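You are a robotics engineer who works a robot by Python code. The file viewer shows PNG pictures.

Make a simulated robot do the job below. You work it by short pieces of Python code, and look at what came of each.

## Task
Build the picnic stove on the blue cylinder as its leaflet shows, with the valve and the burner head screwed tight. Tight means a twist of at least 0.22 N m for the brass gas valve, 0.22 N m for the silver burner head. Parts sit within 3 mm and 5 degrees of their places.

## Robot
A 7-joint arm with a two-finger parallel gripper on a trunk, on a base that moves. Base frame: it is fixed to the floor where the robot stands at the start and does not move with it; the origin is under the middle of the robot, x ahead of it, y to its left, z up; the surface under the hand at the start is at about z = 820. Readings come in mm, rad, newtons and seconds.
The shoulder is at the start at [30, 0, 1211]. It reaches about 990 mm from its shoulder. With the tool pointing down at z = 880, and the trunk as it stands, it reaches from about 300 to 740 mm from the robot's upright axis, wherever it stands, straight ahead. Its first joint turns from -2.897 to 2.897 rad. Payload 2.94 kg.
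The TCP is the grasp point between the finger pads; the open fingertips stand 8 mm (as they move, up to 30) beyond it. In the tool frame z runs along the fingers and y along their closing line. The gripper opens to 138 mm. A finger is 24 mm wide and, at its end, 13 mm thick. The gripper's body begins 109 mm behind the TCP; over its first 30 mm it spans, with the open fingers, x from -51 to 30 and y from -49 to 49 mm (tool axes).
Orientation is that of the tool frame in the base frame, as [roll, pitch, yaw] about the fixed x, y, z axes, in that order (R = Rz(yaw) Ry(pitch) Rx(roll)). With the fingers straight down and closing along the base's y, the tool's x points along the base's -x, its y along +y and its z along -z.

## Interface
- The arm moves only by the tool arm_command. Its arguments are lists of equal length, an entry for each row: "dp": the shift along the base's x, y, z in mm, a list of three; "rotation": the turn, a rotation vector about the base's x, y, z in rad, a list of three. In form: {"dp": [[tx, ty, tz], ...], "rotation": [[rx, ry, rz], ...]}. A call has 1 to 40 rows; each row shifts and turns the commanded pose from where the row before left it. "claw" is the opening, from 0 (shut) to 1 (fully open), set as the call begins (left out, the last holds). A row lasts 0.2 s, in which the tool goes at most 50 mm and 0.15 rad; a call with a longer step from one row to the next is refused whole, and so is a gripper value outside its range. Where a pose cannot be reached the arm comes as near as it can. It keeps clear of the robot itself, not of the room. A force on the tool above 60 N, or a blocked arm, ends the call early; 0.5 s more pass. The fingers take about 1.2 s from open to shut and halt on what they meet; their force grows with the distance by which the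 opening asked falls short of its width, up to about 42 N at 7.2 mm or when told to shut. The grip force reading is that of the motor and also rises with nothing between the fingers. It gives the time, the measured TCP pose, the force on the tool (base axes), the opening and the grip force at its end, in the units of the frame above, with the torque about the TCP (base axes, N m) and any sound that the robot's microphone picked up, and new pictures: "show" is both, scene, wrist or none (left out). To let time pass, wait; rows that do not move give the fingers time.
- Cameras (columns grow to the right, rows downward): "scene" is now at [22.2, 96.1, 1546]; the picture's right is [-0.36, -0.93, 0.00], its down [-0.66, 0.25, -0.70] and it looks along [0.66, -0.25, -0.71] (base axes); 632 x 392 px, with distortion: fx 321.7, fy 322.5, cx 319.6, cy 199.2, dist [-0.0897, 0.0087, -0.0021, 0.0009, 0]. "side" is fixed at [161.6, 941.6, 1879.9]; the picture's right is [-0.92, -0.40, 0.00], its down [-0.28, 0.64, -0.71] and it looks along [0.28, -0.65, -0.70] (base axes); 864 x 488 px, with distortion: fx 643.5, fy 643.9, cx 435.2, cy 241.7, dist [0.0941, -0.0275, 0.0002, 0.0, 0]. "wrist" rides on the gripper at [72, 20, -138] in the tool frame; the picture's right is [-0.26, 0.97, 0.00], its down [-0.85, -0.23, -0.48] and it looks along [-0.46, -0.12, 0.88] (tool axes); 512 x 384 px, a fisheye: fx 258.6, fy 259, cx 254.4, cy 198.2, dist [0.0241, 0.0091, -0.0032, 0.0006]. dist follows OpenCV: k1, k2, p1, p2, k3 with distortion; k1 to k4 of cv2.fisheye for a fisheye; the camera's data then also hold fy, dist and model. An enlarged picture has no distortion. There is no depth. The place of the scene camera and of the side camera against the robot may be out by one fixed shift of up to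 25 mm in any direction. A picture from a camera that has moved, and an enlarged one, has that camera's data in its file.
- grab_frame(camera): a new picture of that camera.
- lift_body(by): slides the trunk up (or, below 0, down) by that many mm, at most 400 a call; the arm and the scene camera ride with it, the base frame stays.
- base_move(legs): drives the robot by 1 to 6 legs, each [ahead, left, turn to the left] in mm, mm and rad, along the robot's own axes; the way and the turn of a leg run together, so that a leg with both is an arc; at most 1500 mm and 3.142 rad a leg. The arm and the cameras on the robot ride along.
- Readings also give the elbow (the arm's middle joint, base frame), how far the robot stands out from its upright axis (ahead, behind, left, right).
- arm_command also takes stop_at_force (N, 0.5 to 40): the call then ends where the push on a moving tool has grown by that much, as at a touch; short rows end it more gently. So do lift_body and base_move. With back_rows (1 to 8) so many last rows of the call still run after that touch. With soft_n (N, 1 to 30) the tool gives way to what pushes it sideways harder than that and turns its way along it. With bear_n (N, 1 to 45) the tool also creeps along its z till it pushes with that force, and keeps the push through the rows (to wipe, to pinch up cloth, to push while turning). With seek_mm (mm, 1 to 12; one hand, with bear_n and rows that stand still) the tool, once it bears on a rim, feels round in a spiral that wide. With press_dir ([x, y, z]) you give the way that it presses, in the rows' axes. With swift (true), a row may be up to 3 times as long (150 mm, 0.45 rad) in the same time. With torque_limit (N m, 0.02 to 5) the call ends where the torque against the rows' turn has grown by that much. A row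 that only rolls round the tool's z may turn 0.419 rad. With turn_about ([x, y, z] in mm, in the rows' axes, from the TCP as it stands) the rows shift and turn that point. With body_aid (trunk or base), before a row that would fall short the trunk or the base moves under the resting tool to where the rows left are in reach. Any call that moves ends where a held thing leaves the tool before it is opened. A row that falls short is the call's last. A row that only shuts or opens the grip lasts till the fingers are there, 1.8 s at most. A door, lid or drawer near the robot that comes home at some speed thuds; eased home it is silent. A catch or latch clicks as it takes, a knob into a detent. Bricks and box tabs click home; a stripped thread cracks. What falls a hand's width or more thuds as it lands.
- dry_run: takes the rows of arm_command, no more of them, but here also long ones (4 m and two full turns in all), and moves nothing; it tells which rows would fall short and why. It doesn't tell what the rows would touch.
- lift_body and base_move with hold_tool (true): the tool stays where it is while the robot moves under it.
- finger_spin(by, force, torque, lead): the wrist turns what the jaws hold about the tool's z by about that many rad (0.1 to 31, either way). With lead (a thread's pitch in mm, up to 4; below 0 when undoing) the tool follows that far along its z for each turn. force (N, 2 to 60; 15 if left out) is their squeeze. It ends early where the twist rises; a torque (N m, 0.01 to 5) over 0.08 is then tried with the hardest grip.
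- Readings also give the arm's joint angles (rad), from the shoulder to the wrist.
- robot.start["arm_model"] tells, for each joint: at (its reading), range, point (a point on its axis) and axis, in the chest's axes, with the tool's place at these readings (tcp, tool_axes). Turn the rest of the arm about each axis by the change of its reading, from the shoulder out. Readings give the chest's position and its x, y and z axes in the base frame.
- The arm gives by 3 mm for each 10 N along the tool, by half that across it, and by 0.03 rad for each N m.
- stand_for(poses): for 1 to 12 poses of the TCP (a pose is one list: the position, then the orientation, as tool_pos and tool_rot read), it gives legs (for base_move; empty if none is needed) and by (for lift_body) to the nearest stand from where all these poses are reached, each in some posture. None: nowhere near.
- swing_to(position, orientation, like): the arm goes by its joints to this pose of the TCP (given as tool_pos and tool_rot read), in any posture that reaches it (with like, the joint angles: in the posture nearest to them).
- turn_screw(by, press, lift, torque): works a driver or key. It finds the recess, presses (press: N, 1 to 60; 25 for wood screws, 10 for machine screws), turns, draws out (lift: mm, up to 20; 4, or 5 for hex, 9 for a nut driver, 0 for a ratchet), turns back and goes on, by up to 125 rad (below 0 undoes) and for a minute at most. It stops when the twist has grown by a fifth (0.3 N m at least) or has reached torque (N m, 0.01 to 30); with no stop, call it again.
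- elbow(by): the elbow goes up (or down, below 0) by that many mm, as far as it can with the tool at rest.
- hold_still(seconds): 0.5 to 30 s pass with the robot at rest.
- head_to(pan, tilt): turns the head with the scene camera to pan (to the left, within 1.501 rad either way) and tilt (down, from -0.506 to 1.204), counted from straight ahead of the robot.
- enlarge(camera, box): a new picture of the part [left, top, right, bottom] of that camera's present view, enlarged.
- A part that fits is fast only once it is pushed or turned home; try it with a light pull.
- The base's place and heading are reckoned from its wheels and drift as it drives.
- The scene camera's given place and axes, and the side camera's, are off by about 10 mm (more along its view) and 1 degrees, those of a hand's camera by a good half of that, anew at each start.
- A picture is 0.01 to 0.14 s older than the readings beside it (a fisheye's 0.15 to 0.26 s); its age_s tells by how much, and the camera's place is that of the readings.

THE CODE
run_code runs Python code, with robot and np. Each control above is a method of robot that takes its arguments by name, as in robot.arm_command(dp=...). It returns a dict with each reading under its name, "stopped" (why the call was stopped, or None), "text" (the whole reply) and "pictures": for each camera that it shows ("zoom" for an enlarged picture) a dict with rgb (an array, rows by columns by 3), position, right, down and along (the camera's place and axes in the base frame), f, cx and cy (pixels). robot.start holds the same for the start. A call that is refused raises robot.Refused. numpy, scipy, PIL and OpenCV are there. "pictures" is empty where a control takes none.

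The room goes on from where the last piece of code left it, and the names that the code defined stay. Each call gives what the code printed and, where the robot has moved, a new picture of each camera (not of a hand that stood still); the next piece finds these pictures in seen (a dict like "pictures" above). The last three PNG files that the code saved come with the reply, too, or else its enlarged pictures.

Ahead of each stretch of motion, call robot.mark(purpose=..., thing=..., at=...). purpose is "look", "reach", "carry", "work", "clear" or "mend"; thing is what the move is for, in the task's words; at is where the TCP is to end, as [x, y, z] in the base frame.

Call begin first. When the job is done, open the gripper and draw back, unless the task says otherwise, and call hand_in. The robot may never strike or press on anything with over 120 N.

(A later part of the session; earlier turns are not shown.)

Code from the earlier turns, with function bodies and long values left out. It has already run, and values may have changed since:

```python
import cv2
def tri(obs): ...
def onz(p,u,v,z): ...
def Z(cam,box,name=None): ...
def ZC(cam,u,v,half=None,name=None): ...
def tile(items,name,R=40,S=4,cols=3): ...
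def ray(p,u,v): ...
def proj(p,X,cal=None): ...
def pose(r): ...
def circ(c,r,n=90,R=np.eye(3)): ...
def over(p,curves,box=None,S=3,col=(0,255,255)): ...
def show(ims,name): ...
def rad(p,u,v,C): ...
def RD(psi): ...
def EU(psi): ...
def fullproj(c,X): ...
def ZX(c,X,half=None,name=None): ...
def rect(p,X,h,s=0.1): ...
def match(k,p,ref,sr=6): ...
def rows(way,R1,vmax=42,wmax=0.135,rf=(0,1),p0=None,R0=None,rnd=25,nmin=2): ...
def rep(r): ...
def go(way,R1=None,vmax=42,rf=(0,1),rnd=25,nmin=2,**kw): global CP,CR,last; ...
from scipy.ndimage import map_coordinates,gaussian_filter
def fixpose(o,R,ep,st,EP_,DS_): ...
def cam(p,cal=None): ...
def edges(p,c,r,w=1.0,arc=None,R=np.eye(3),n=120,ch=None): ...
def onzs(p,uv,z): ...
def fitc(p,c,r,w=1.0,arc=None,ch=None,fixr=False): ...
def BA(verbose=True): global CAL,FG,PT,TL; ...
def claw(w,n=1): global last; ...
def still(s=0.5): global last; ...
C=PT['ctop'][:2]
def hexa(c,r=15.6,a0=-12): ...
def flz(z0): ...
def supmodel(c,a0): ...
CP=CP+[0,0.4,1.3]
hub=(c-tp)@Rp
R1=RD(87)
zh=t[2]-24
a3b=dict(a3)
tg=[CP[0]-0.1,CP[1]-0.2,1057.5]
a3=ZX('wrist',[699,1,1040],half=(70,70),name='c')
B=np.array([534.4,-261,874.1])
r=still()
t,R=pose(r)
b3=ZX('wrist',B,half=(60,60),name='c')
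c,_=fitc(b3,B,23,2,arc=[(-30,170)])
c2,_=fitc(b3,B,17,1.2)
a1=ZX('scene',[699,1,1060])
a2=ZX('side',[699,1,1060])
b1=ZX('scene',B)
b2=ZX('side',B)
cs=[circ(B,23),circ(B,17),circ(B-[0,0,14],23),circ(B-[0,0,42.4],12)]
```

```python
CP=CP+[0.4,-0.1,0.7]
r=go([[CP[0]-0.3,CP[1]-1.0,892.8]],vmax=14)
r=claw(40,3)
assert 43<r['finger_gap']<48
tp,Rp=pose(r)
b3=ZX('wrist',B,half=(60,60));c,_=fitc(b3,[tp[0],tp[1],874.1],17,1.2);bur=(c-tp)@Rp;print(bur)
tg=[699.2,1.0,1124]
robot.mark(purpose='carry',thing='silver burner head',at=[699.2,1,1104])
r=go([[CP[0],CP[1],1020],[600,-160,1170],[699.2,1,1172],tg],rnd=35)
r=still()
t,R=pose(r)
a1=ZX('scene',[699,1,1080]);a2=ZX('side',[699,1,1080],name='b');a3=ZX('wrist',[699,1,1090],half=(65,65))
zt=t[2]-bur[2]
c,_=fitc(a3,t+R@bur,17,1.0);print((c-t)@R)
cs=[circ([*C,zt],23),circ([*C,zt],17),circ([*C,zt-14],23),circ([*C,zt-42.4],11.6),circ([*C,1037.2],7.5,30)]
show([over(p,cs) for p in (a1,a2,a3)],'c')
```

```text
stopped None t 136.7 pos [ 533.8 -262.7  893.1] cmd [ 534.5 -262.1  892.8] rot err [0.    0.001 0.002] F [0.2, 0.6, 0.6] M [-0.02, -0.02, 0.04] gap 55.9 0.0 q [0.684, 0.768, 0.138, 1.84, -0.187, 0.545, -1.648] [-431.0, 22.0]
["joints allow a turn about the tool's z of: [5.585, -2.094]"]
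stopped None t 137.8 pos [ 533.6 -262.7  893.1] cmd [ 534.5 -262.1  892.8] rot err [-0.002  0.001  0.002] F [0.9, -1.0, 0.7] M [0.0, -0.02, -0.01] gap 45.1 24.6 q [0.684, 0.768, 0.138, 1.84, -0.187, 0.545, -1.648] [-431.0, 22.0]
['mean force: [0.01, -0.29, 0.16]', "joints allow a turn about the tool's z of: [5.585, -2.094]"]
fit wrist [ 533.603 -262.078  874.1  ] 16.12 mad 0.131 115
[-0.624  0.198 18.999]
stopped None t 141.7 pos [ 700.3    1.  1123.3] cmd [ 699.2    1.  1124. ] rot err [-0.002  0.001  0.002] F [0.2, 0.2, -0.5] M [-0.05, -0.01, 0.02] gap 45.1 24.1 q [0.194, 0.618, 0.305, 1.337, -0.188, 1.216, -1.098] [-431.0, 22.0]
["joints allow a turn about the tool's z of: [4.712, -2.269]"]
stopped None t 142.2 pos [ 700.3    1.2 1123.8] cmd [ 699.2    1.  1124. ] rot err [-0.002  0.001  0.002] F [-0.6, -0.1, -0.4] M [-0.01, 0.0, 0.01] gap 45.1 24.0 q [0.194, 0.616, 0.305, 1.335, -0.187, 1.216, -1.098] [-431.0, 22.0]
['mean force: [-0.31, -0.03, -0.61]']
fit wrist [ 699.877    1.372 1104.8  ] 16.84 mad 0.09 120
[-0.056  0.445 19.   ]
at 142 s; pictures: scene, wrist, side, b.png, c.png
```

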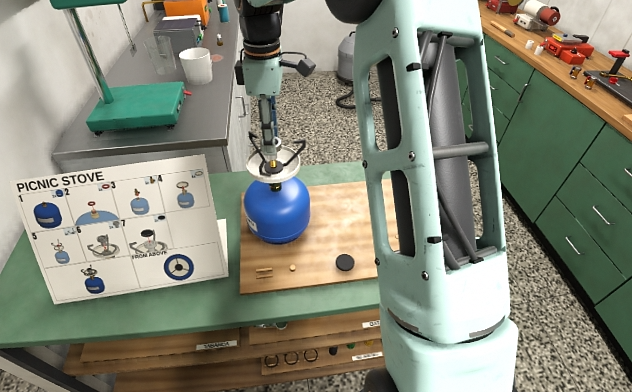

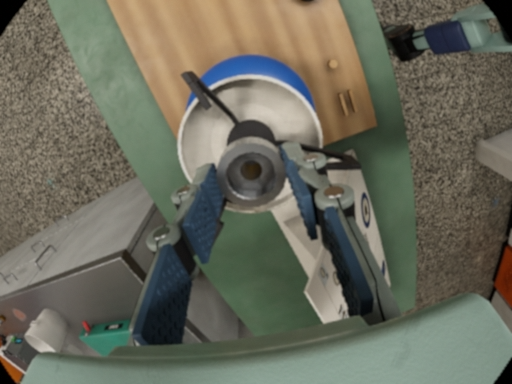

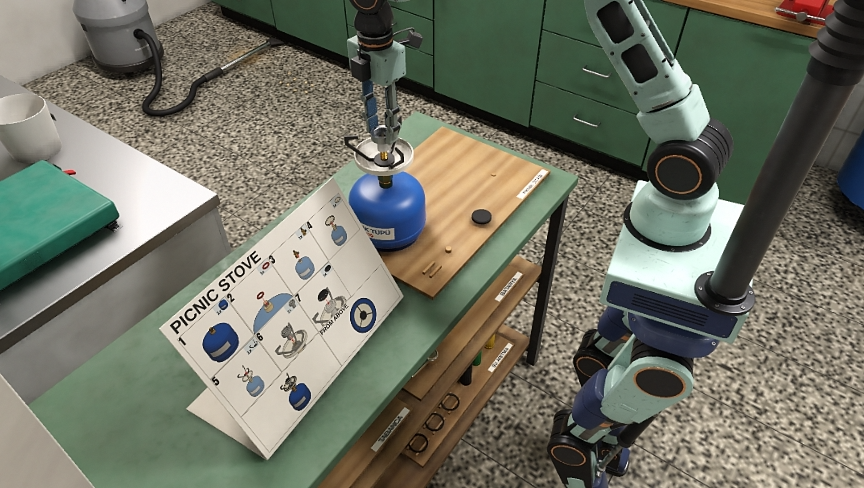

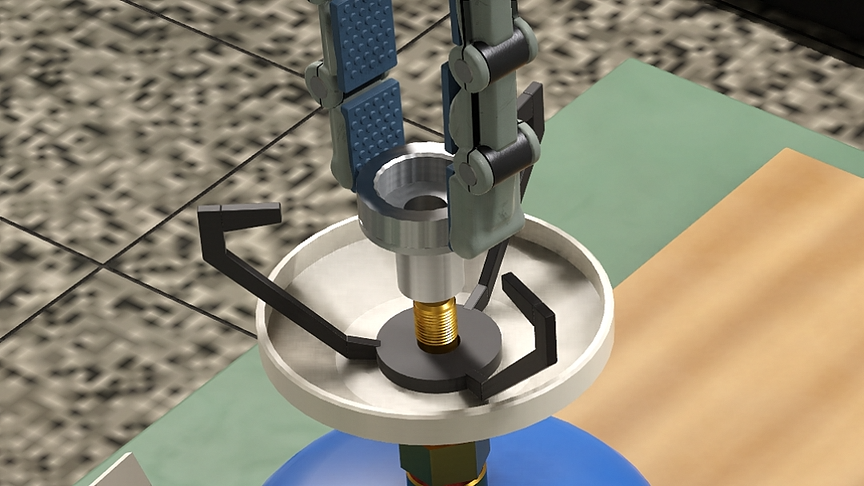

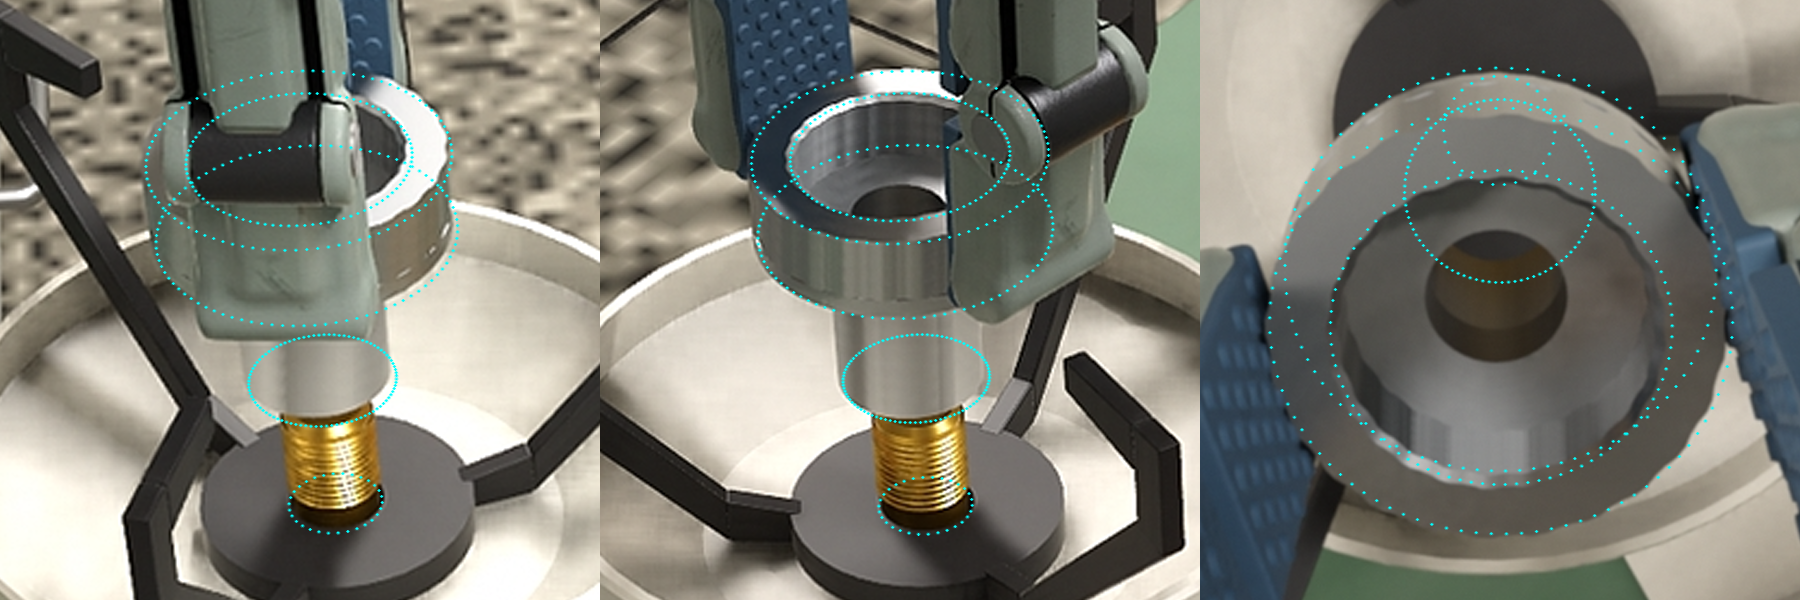

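```python
def elev(p,z0,z1,h=30,s=0.1):
    o,_=cam(p);v=np.r_[C-o[:2],0];v/=np.linalg.norm(v);l=np.array([v[1],-v[0],0])
    g=np.arange(-h,h,s);zz=np.arange(z1,z0,-s)
    P=np.r_[C,0]+g[None,:,None]*l+zz[:,None,None]*np.array([0,0,1.])
    uv=proj(p,P).astype(np.float32);im=cv2.remap(p['rgb'],uv[...,0],uv[...,1],cv2.INTER_CUBIC)
    return im,g,zz,l
def sil(p,za,zb,r,w=1.8):
    im,g,zz,l=elev(p,za,zb)
    gr=np.linalg.norm(np.gradient(gaussian_filter(im.astype(float),(1,2,0)),axis=1),axis=2).mean(0)
    e=[g[m][gr[m].argmax()] for m in (abs(g+r)<w,abs(g-r)<w)]
    return np.mean(e),(e[1]-e[0])/2,l
A=[];b=[]
for p in (a1,a2):
    n_,s_=sil(p,1064,1069,11.4),sil(p,1043,1051,7.4);print(n_,s_);A.append(n_[2][:2]);b.append(s_[0]-n_[0])
dd=np.linalg.solve(A,b);print(dd)
show([elev(p,1020,1110)[0] for p in (a1,a2)],'a')
```

```text
(np.float64(-0.7499999999995843), np.float64(11.450000000000163), array([-0.195, -0.981,  0.   ])) (np.float64(0.15000000000042846), np.float64(7.3500000000001044), array([-0.195, -0.981,  0.   ]))
(np.float64(-0.7499999999995843), np.float64(11.550000000000164), array([-0.873, -0.488,  0.   ])) (np.float64(-0.9499999999995872), np.float64(6.550000000000093), array([-0.873, -0.488,  0.   ]))
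[ 0.835 -1.083]
at 142 s; pictures: a.png
```

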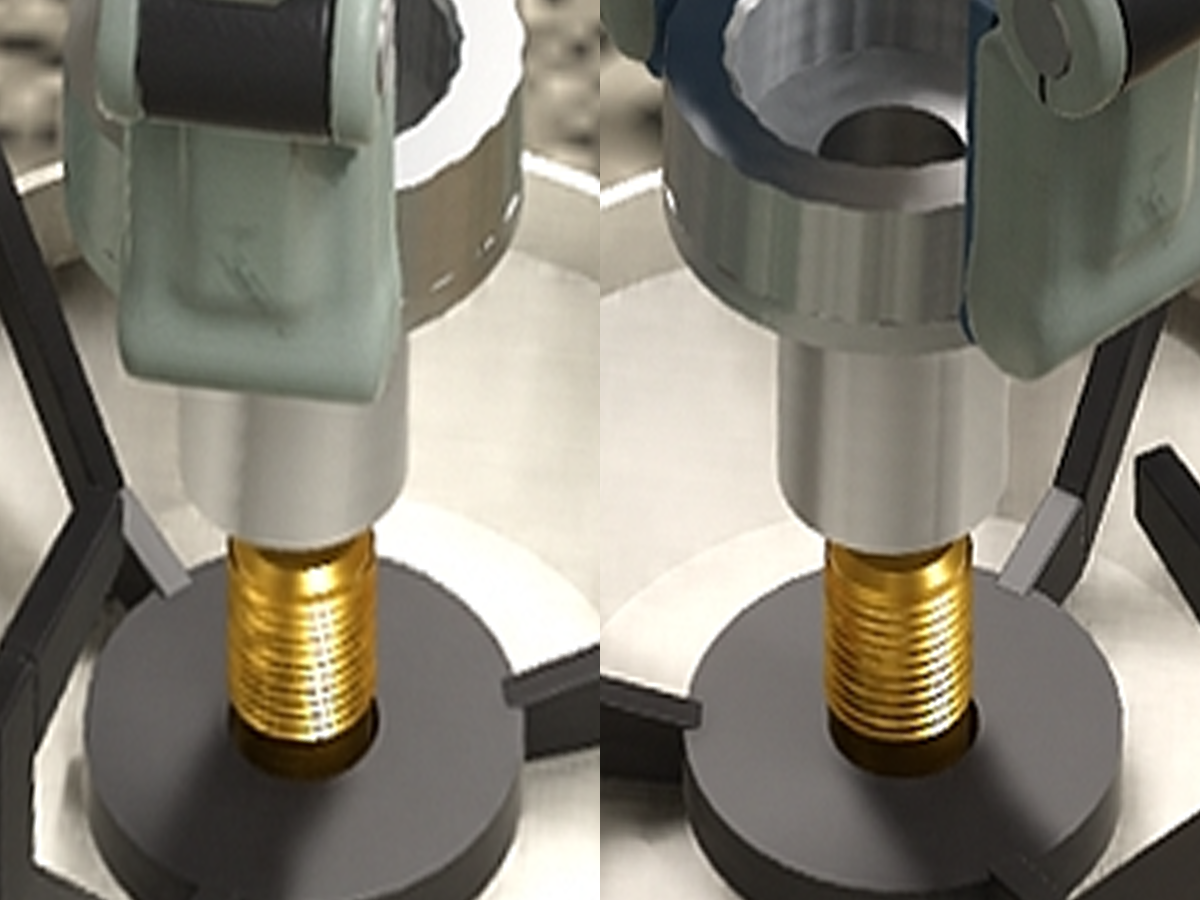

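```python
tg=[CP[0]-0.26,CP[1]-0.87,1099]
robot.mark(purpose='carry',thing='silver burner head',at=[tg[0],tg[1],1104])
r=go([[tg[0],tg[1],1122],tg],vmax=2.5,rnd=1,stop_at_force=5)
CP[:2]=tg[:2]
a1=ZX('scene',[699,1,1070]);a2=ZX('side',[699,1,1070],name='b')
E0=[elev(p,1015,1105)[0] for p in (a1,a2)];show(E0,'a')
```

```text
stopped stopped in row 13: the force on the tool changed by as much as was asked; the commanded pose now lies on the row's line, as far along as the tool got t 145.3 pos [ 699.8   -0.1 1104.2] cmd [ 698.94    0.13 1099.  ] rot err [-0.002  0.     0.002] F [0.4, 0.1, 0.7] M [-0.03, -0.03, 0.07] gap 44.7 22.7 q [0.195, 0.632, 0.3, 1.37, -0.194, 1.166, -1.096] [-431.0, 22.0]
["joints allow a turn about the tool's z of: [4.712, -2.269]", "stopped in row 13: the force on the tool changed by as much as was asked; the commanded pose now lies on the row's line, as far along as the tool got"]
at 145 s; pictures: scene, wrist, side, b.png, a.png
```

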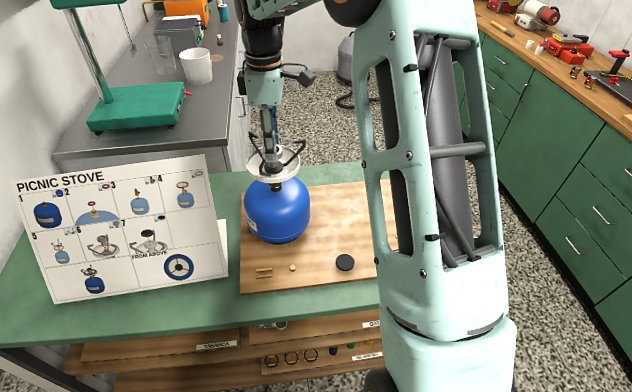

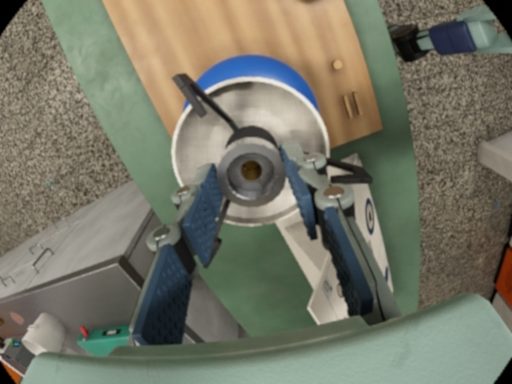

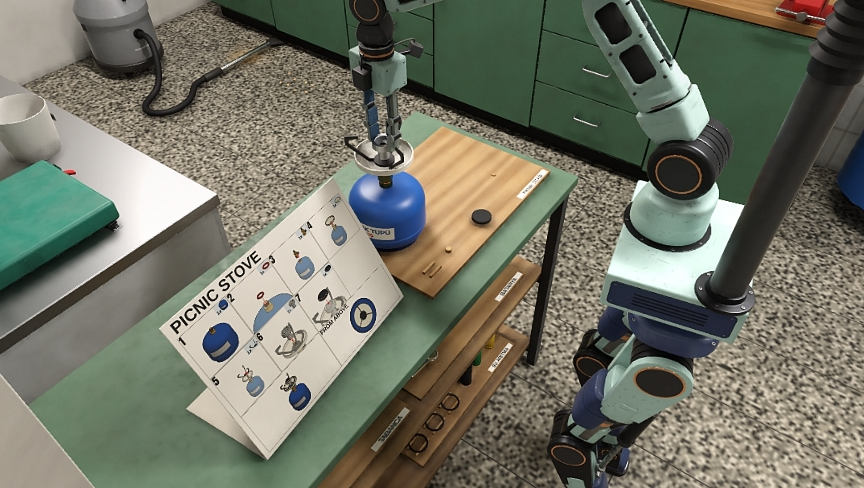

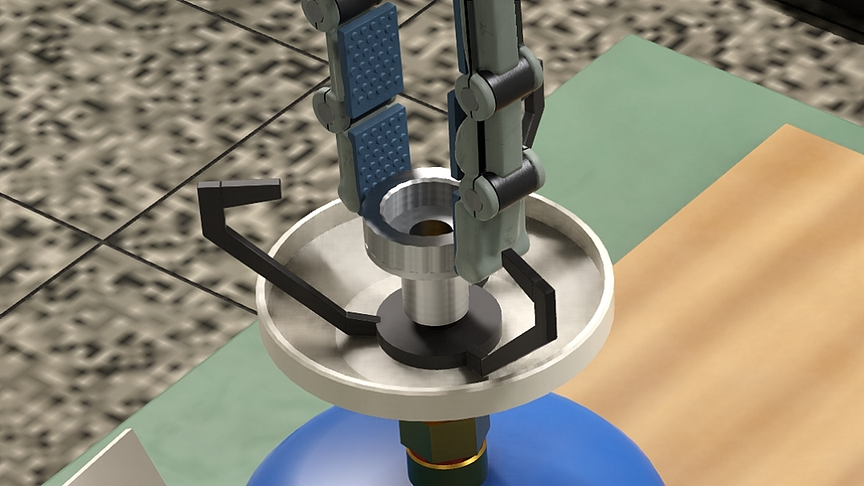

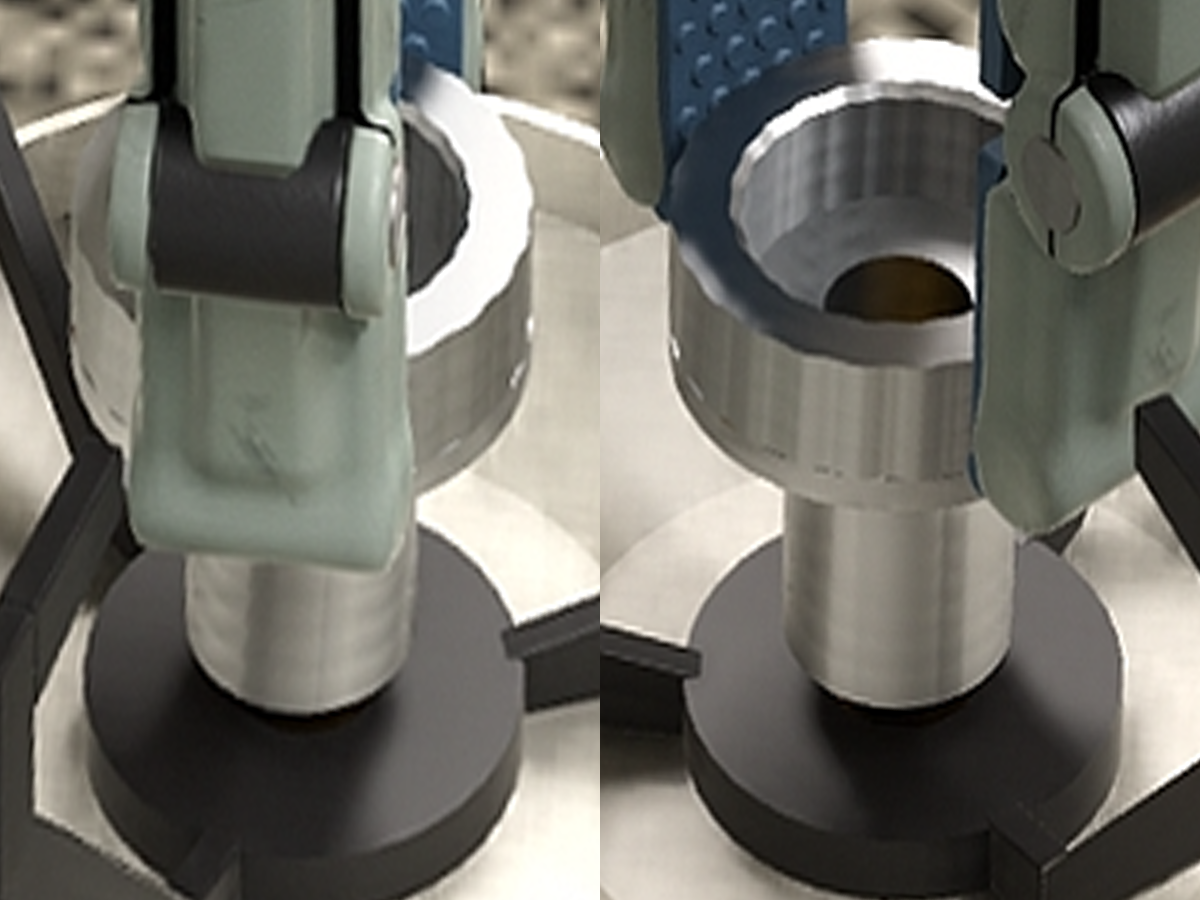

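```python
robot.mark(purpose='work',thing='silver burner head',at=[699,1,1099])
r=last=robot.finger_spin(by=12.5,force=15,torque=0.32,lead=1.25);print(r['text'])
a1=ZX('scene',[699,1,1070]);a2=ZX('side',[699,1,1070],name='b')
E1=[elev(p,1015,1105)[0] for p in (a1,a2)];show(E1,'a')
```

```text
clock: 170.2
tool_pos: [700.4, 1.1, 1102.2]
tool_rot: [-3.134, -0.001, 1.282]
force: [-1.0, 0.7, 0.1]
mean force: [-0.14, 0.26, -0.38]
moment: [0.01, 0.0, -0.01]
finger_gap: 66.4
grip_force: 0.0
joint angles: [-0.229, 0.653, -0.361, 1.354, 0.236, 1.185, 1.707]
elbow: [367.6, 45.2, 1478.4]
trunk travel left (down, up): [-431.0, 22.0]
robot x, y, heading: [96.0, 1.4, 0.002]
stands out: [664.0, 283.0, 283.0, 283.0]
chest position: [99.0, 0.5, 1210.0]
chest axes: [[1.0, 0.0013, 0.0], [-0.0013, 1.0, 0.0], [0.0, 0.0, 1.0]]
head pan, tilt: [-0.363, 0.789]
fingers rolled: 12.497
strokes: 5
at 170 s; pictures: scene, wrist, side, b.png, a.png
```

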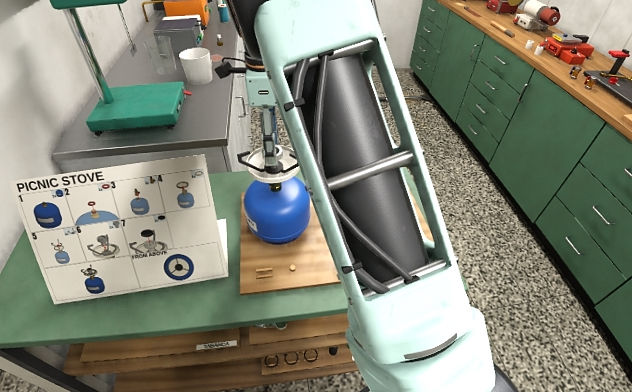

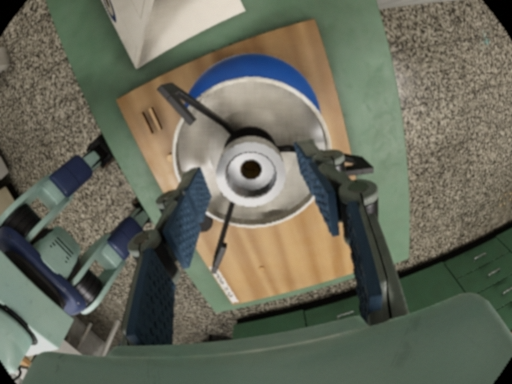

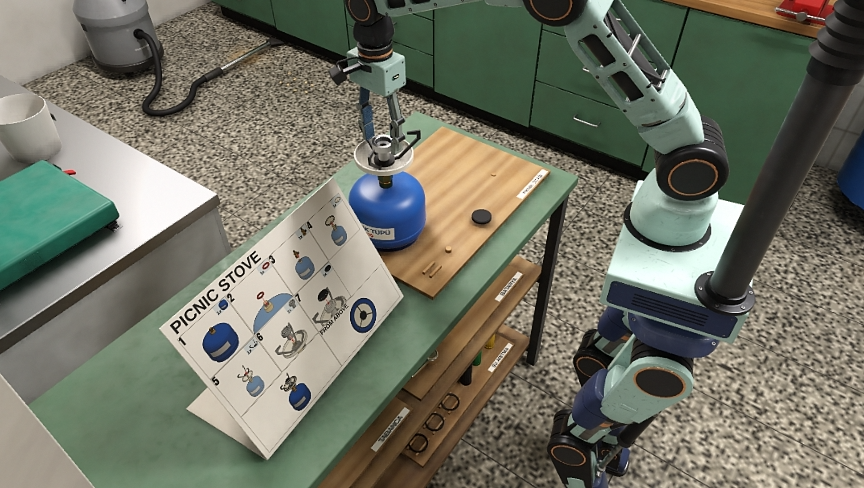

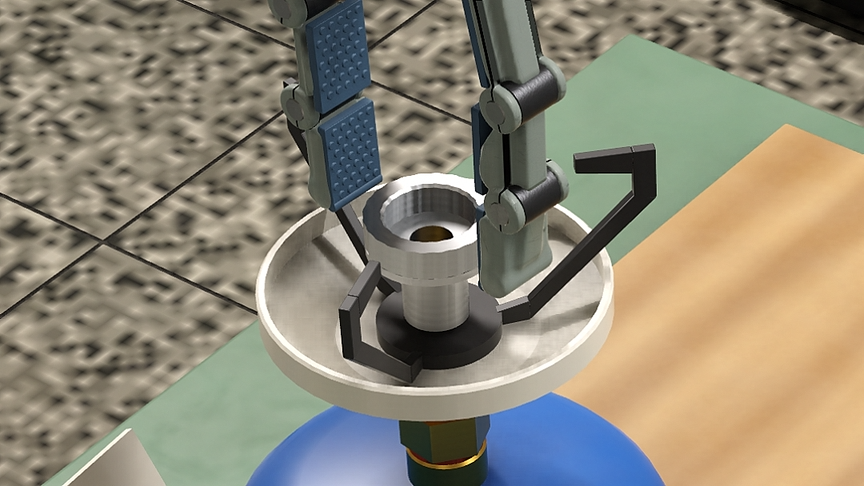

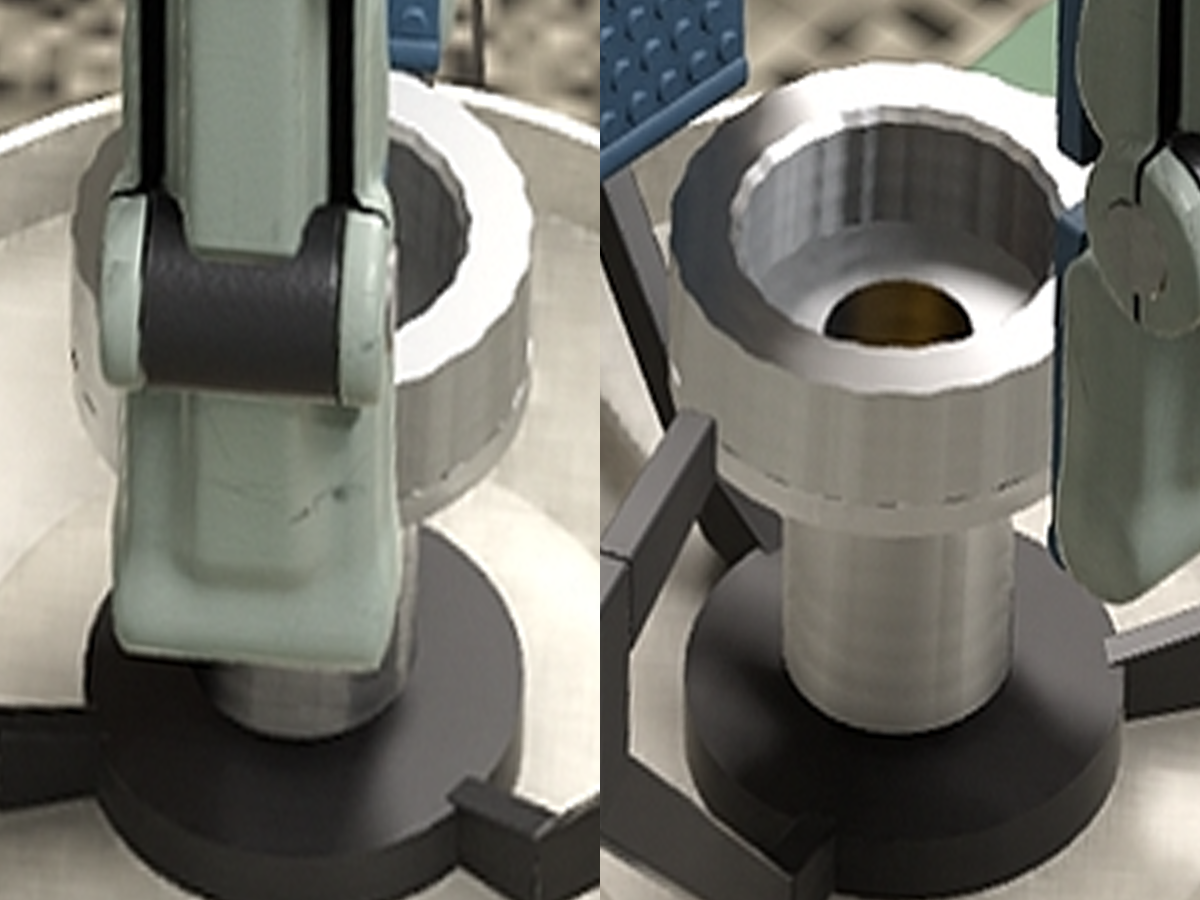

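```python
t,R=pose(r)
for q in [(575,155),(375,262),(654,146),(343,307)]:
    X=onz(a2,*q,1096.7)[:2]-C;print(np.linalg.norm(X),np.degrees(np.arctan2(X[1],X[0])))
a3=ZX('wrist',[699,1,1070],half=(125,125),name='c')
a1=ZX('scene',[699,1,1080],name='b')
cs=supmodel(np.array([*C,1037.2]),100)+[circ([*C,1052.5],61.8)]
show([over(p,cs) for p in (a1,a2,a3)],'a')
b3=ZX('wrist',[699,1,1082],half=(60,60));c,_=fitc(b3,[*C,1082.2],16.9,1.0);print(c-t)
c,_=fitc(b3,[*C,1070.5],7.5,1.5);print(c-t)
```

```text
51.32886287176998 -141.83770051880043
49.48155209705818 96.48391502150807
78.63123466340734 -143.14818779164293
75.28067836049874 95.49879480783457
fit wrist [ 698.335    1.608 1082.2  ] 16.75 mad 0.281 83
[ -2.065   0.508 -20.   ]
fit wrist [ 698.179    1.535 1070.5  ] 7.01 mad 0.289 73
[ -2.221   0.435 -31.7  ]
at 170 s; pictures: c.png, b.png, a.png
```

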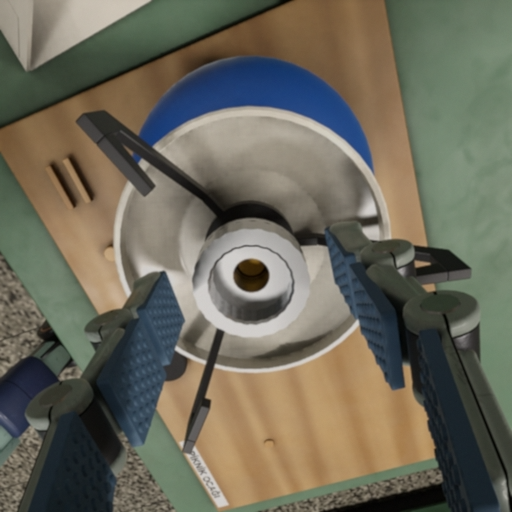

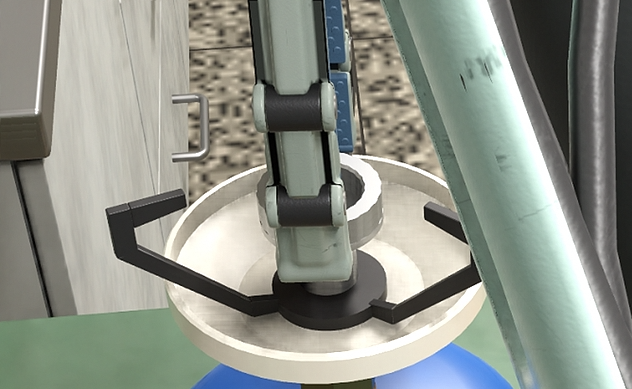

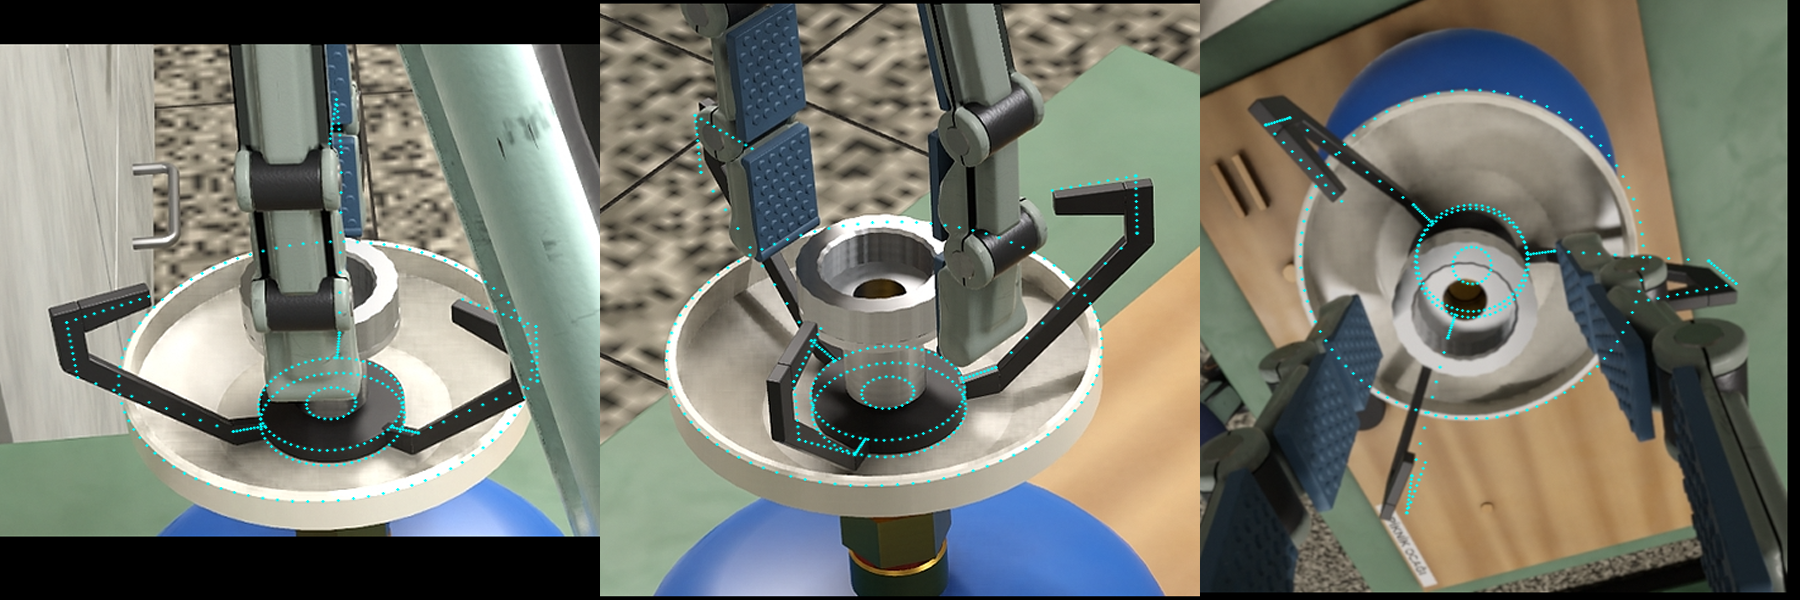

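```python
PSI=np.degrees(r['tool_rot'][2])-180
CP=np.array([700.6,0.9,1102]);CR=RD(PSI)
robot.mark(purpose='mend',thing='black pan support',at=[699.1,1.1,1102.5])
r=go([[699.1,1.1,1102.5]],RD(PSI+20),claw=54/138.3,nmin=5,rf=(0.2,1))
dp,dr=rows([CP],RD(-19.5),wmax=0.085)
r=last=robot.arm_command(dp=[[0,0,0]]+dp,rotation=[[0,0,0]]+dr,claw=80/138.3);CR=RD(-19.5);PSI=-19.5;rep(r)
t,R=pose(r)
a1=ZX('scene',[699,1,1080]);a2=ZX('side',[699,1,1080]);a3=ZX('wrist',[699,1,1070],half=(125,125))
cs=supmodel(np.array([*C,1037.2]),27)+[circ([*C,1052.5],61.8)]
show([over(p,cs) for p in (a1,a2,a3)],'a')
b3=ZX('wrist',[699,1,1082],half=(60,60),name='b');c,_=fitc(b3,[*C,1082.2],16.9,1.0);print(c-t)
c,_=fitc(b3,[*C,1070.5],7.5,1.5);print(c-t)
```

```text
stopped None t 171.8 pos [ 698.3    1.6 1100.9] cmd [ 699.1    1.1 1102.5] rot err [-0.004  0.008  0.002] F [0.0, -0.7, 0.1] M [-0.01, -0.01, -0.02] gap 53.6 0.0 q [-0.187, 0.639, -0.288, 1.363, 0.182, 1.175, 1.389] [-431.0, 22.0]
["joints allow a turn about the tool's z of: [2.094, -5.061]"]
stopped None t 176.5 pos [ 697.9    1.3 1102.1] cmd [ 699.1    1.1 1102.5] rot err [-0.005  0.003  0.003] F [-0.1, 1.3, 0.1] M [0.01, -0.02, 0.0] gap 79.4 0.1 q [-0.031, 0.618, -0.044, 1.368, 0.023, 1.159, 0.325] [-431.0, 22.0]
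["joints allow a turn about the tool's z of: [3.142, -3.84]"]
fit wrist [ 697.714    0.885 1082.2  ] 16.71 mad 0.129 77
[ -0.186  -0.415 -19.9  ]
fit wrist [ 697.429    0.82  1070.5  ] 7.53 mad 0.015 120
[ -0.471  -0.48  -31.6  ]
at 177 s; pictures: scene, wrist, side, a.png, b.png
```

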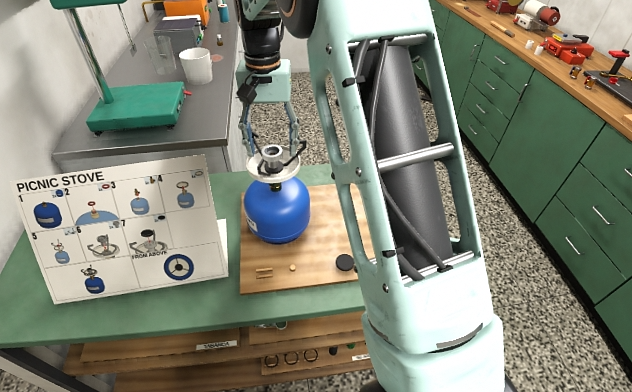

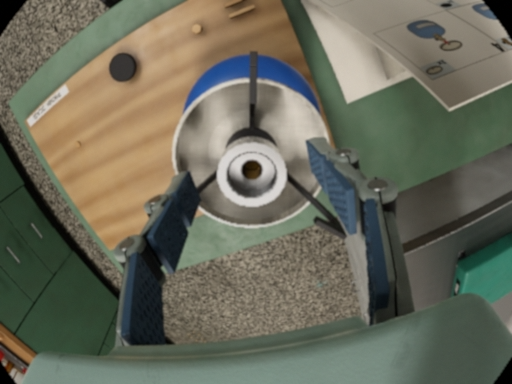

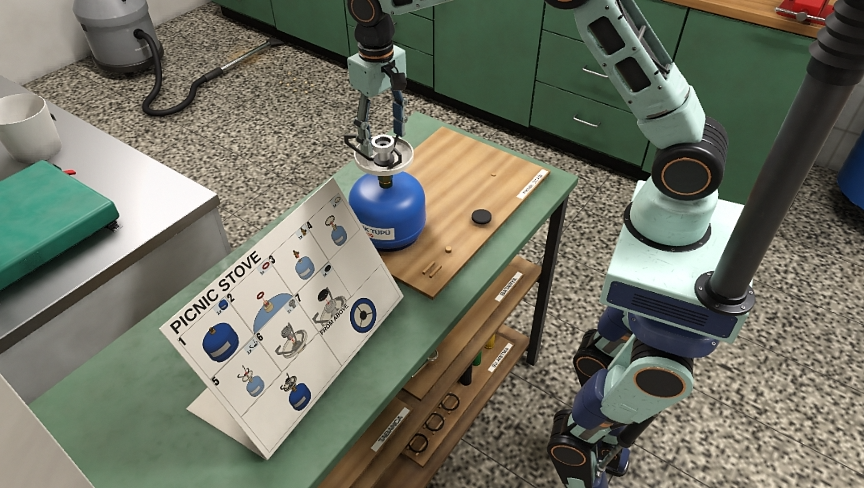

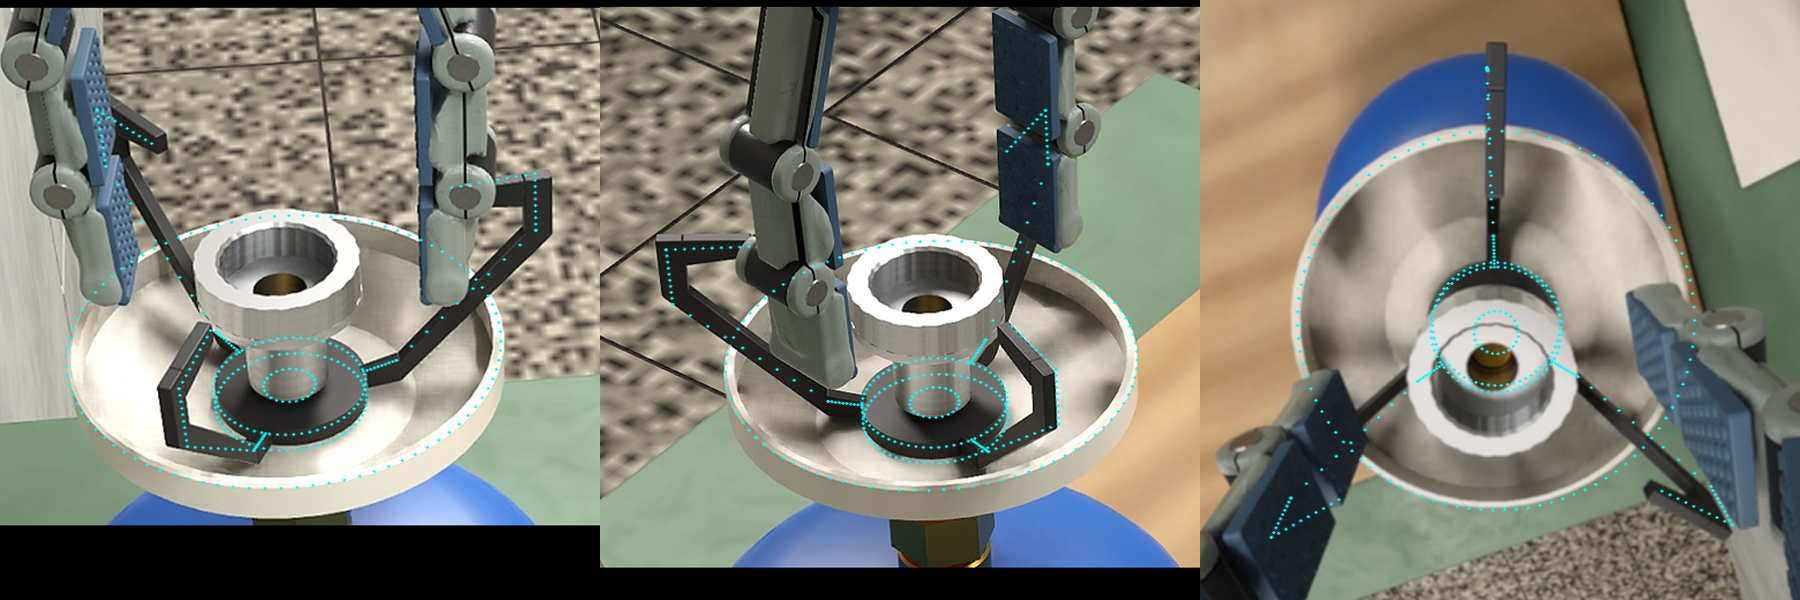

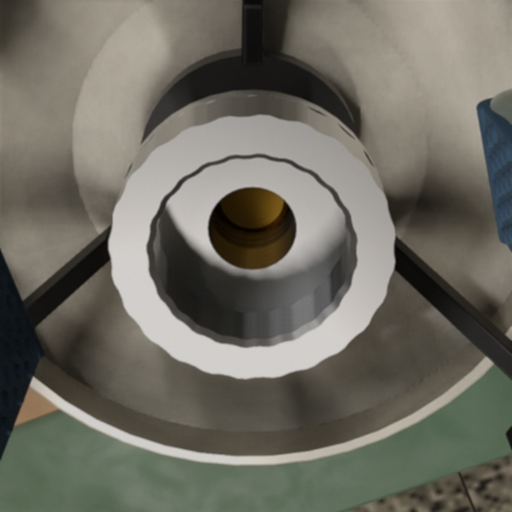

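```python
def roll(deg,w=0.3,dz=0,**kw):
    global PSI,CR,CP,last
    a=np.radians(abs(deg));n=int(np.ceil((a-0.4)/w));st=[0.06,0.14]+[(a-0.4)/n]*n+[0.14,0.06]
    dp=[[0,0,dz/4]]*2+[[0,0,0]]*n+[[0,0,dz/4]]*2
    last=robot.arm_command(dp=dp,rotation=[[0,0,float(np.sign(deg)*s)] for s in st],**kw)
    PSI+=deg;CP=CP+[0,0,dz]
    if last['stopped']: PSI=(np.degrees(last['tool_rot'][2])%360)-180
    CR=RD(PSI);rep(last);return last
robot.mark(purpose='work',thing='silver burner head',at=[699,1,1100])
r=claw(51)
r=roll(130-PSI,w=0.35)
r=claw(39)
r=roll(-260,w=0.25,dz=-0.8,torque_limit=0.25)
a1=ZX('scene',[699,1,1070]);a2=ZX('side',[699,1,1070],name='b')
E1=[elev(p,1015,1105)[0] for p in (a1,a2)];show(E1,'a')
```

```text
stopped None t 177.3 pos [ 697.8    1.3 1102.1] cmd [ 699.1    1.1 1102.5] rot err [-0.005  0.003  0.004] F [0.2, 0.1, -0.2] M [0.0, 0.01, 0.02] gap 50.4 0.1 q [-0.031, 0.618, -0.044, 1.368, 0.023, 1.159, 0.325] [-431.0, 22.0]
['mean force: [-0.41, 0.3, 0.15]', "joints allow a turn about the tool's z of: [3.142, -3.84]"]
stopped None t 179.9 pos [ 697.8    1.7 1101.6] cmd [ 699.1    1.1 1102.5] rot err [ 0.002 -0.006  0.01 ] F [0.9, 0.5, 0.5] M [0.0, -0.02, -0.01] gap 50.4 0.0 q [0.323, 0.661, 0.508, 1.382, -0.328, 1.176, -2.058] [-431.0, 22.0]
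["joints allow a turn about the tool's z of: [5.76, -1.222]"]
stopped None t 180.6 pos [ 699.4    1.9 1102.4] cmd [ 699.1    1.1 1102.5] rot err [ 0.002 -0.006  0.002] F [-0.3, 0.2, 0.0] M [0.0, 0.05, 0.01] gap 45.2 28.9 q [0.323, 0.661, 0.506, 1.382, -0.328, 1.175, -2.051] [-431.0, 22.0]
['mean force: [0.52, 0.16, 0.16]', "joints allow a turn about the tool's z of: [5.76, -1.222]"]
stopped None t 185.1 pos [ 699.8    0.8 1101.2] cmd [ 699.1    1.1 1101.7] rot err [0.004 0.004 0.001] F [1.9, -1.9, 0.3] M [0.03, -0.03, 0.06] gap 44.6 23.4 q [-0.288, 0.661, -0.459, 1.368, 0.304, 1.185, 2.066] [-431.0, 22.0]
["joints allow a turn about the tool's z of: [1.222, -5.76]"]
at 185 s; pictures: scene, wrist, side, b.png, a.png
```

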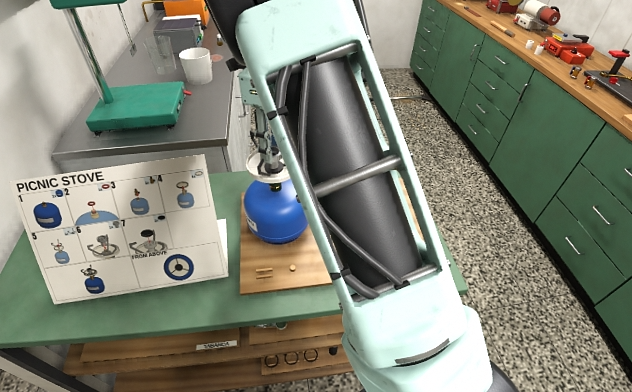

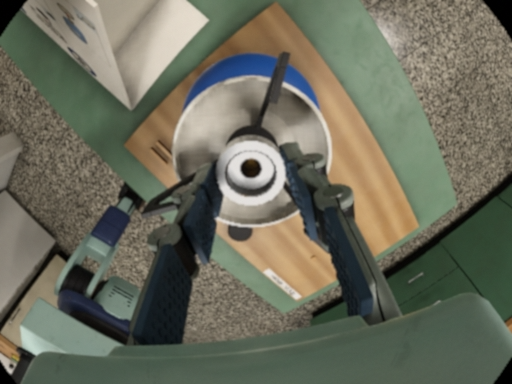

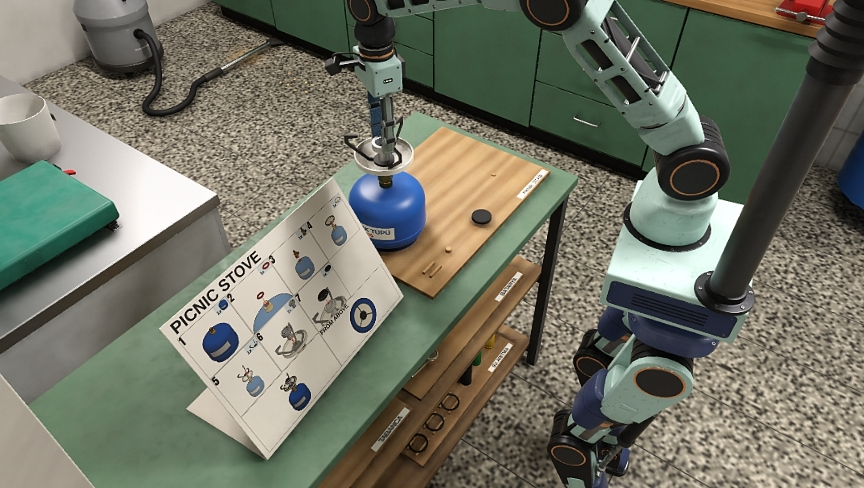

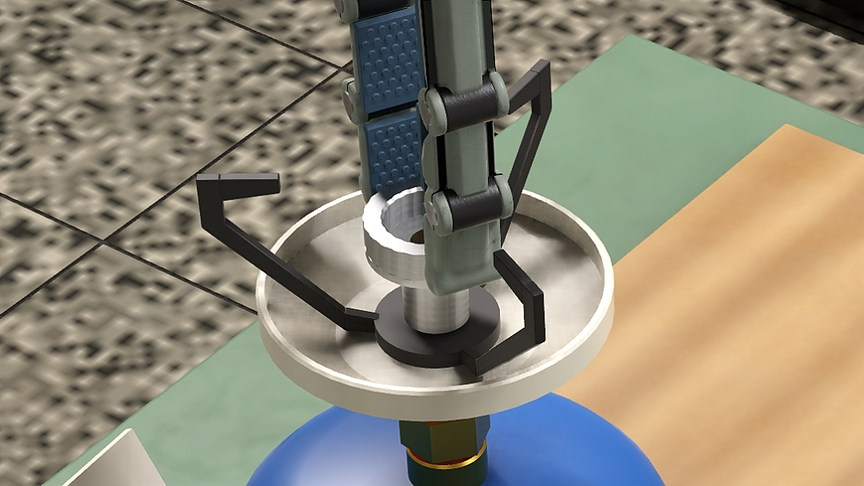

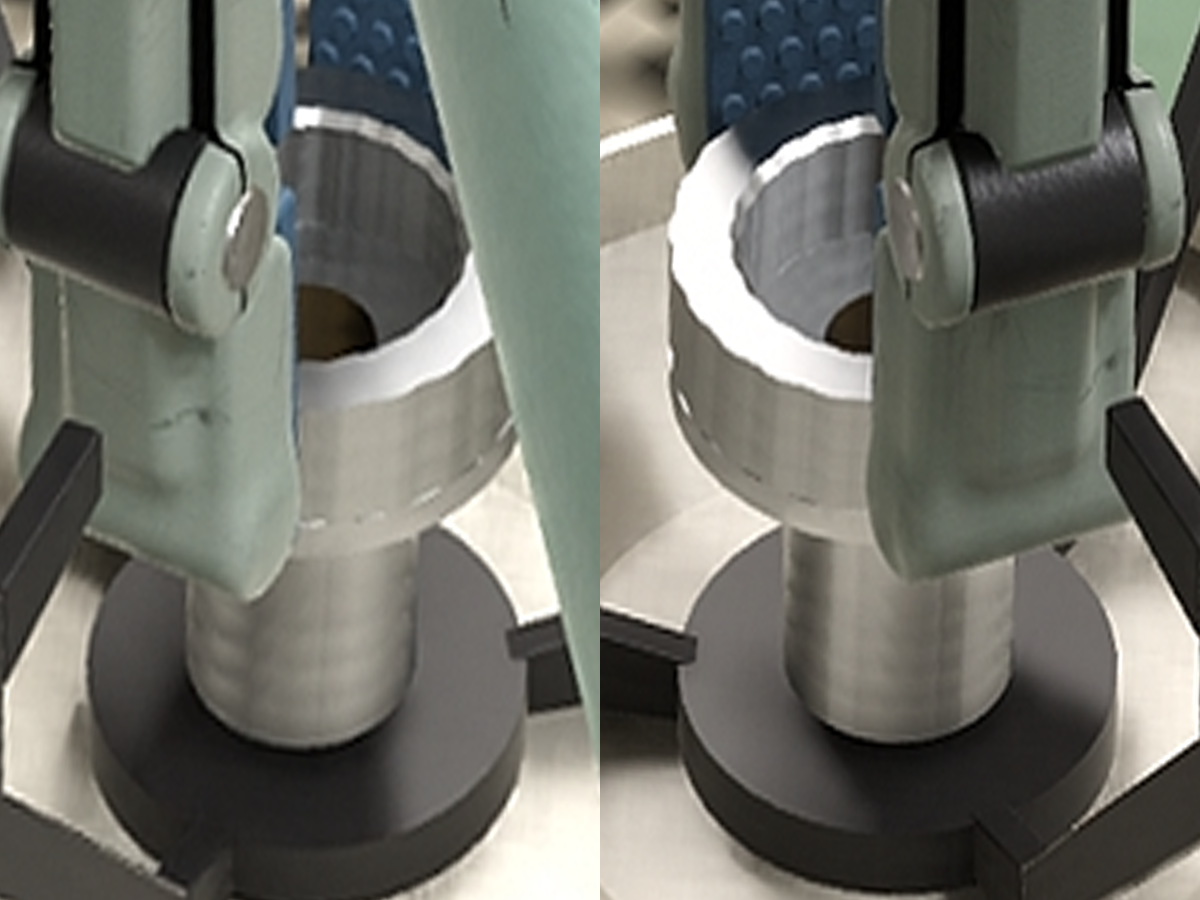

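```python
r=claw(51)
r=roll(130-PSI,w=0.35)
r=claw(41.5)
r=roll(-260,w=0.25,dz=-0.8,torque_limit=0.2)
a1=ZX('scene',[699,1,1070]);a2=ZX('side',[699,1,1070],name='b')
E1=[elev(p,1015,1105)[0] for p in (a1,a2)];show(E1,'a')
```

```text
stopped None t 185.6 pos [ 698.1    2.7 1102.7] cmd [ 699.1    1.1 1101.7] rot err [ 0.007  0.003 -0.002] F [-0.3, -0.8, -0.1] M [0.03, 0.03, -0.03] gap 50.8 0.0 q [-0.291, 0.661, -0.459, 1.368, 0.304, 1.187, 2.072] [-431.0, 22.0]
['mean force: [0.85, -0.09, -0.73]', "joints allow a turn about the tool's z of: [1.222, -5.76]"]
stopped None t 189.1 pos [ 699.5    1.4 1101. ] cmd [ 699.1    1.1 1101.7] rot err [ 0.006 -0.006  0.002] F [-0.3, -0.1, -0.2] M [0.02, -0.05, -0.01] gap 50.8 0.1 q [0.321, 0.661, 0.501, 1.382, -0.319, 1.173, -2.058] [-431.0, 22.0]
["joints allow a turn about the tool's z of: [5.76, -1.222]"]
stopped None t 189.8 pos [ 699.9    1.8 1101. ] cmd [ 699.1    1.1 1101.7] rot err [ 0.006 -0.006  0.004] F [-0.1, -0.5, 0.5] M [-0.02, 0.04, -0.03] gap 45.7 20.8 q [0.321, 0.661, 0.501, 1.382, -0.319, 1.171, -2.059] [-431.0, 22.0]
['mean force: [0.52, 0.35, 0.29]', "joints allow a turn about the tool's z of: [5.76, -1.222]"]
stopped None t 194.3 pos [ 699.     0.7 1100.4] cmd [ 699.1    1.1 1100.9] rot err [0.003 0.004 0.002] F [1.8, -2.3, 0.5] M [-0.01, 0.0, 0.04] gap 45.7 20.1 q [-0.295, 0.665, -0.466, 1.37, 0.307, 1.183, 2.065] [-431.0, 22.0]
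["joints allow a turn about the tool's z of: [1.222, -5.76]"]
at 194 s; pictures: scene, wrist, side, b.png, a.png
```

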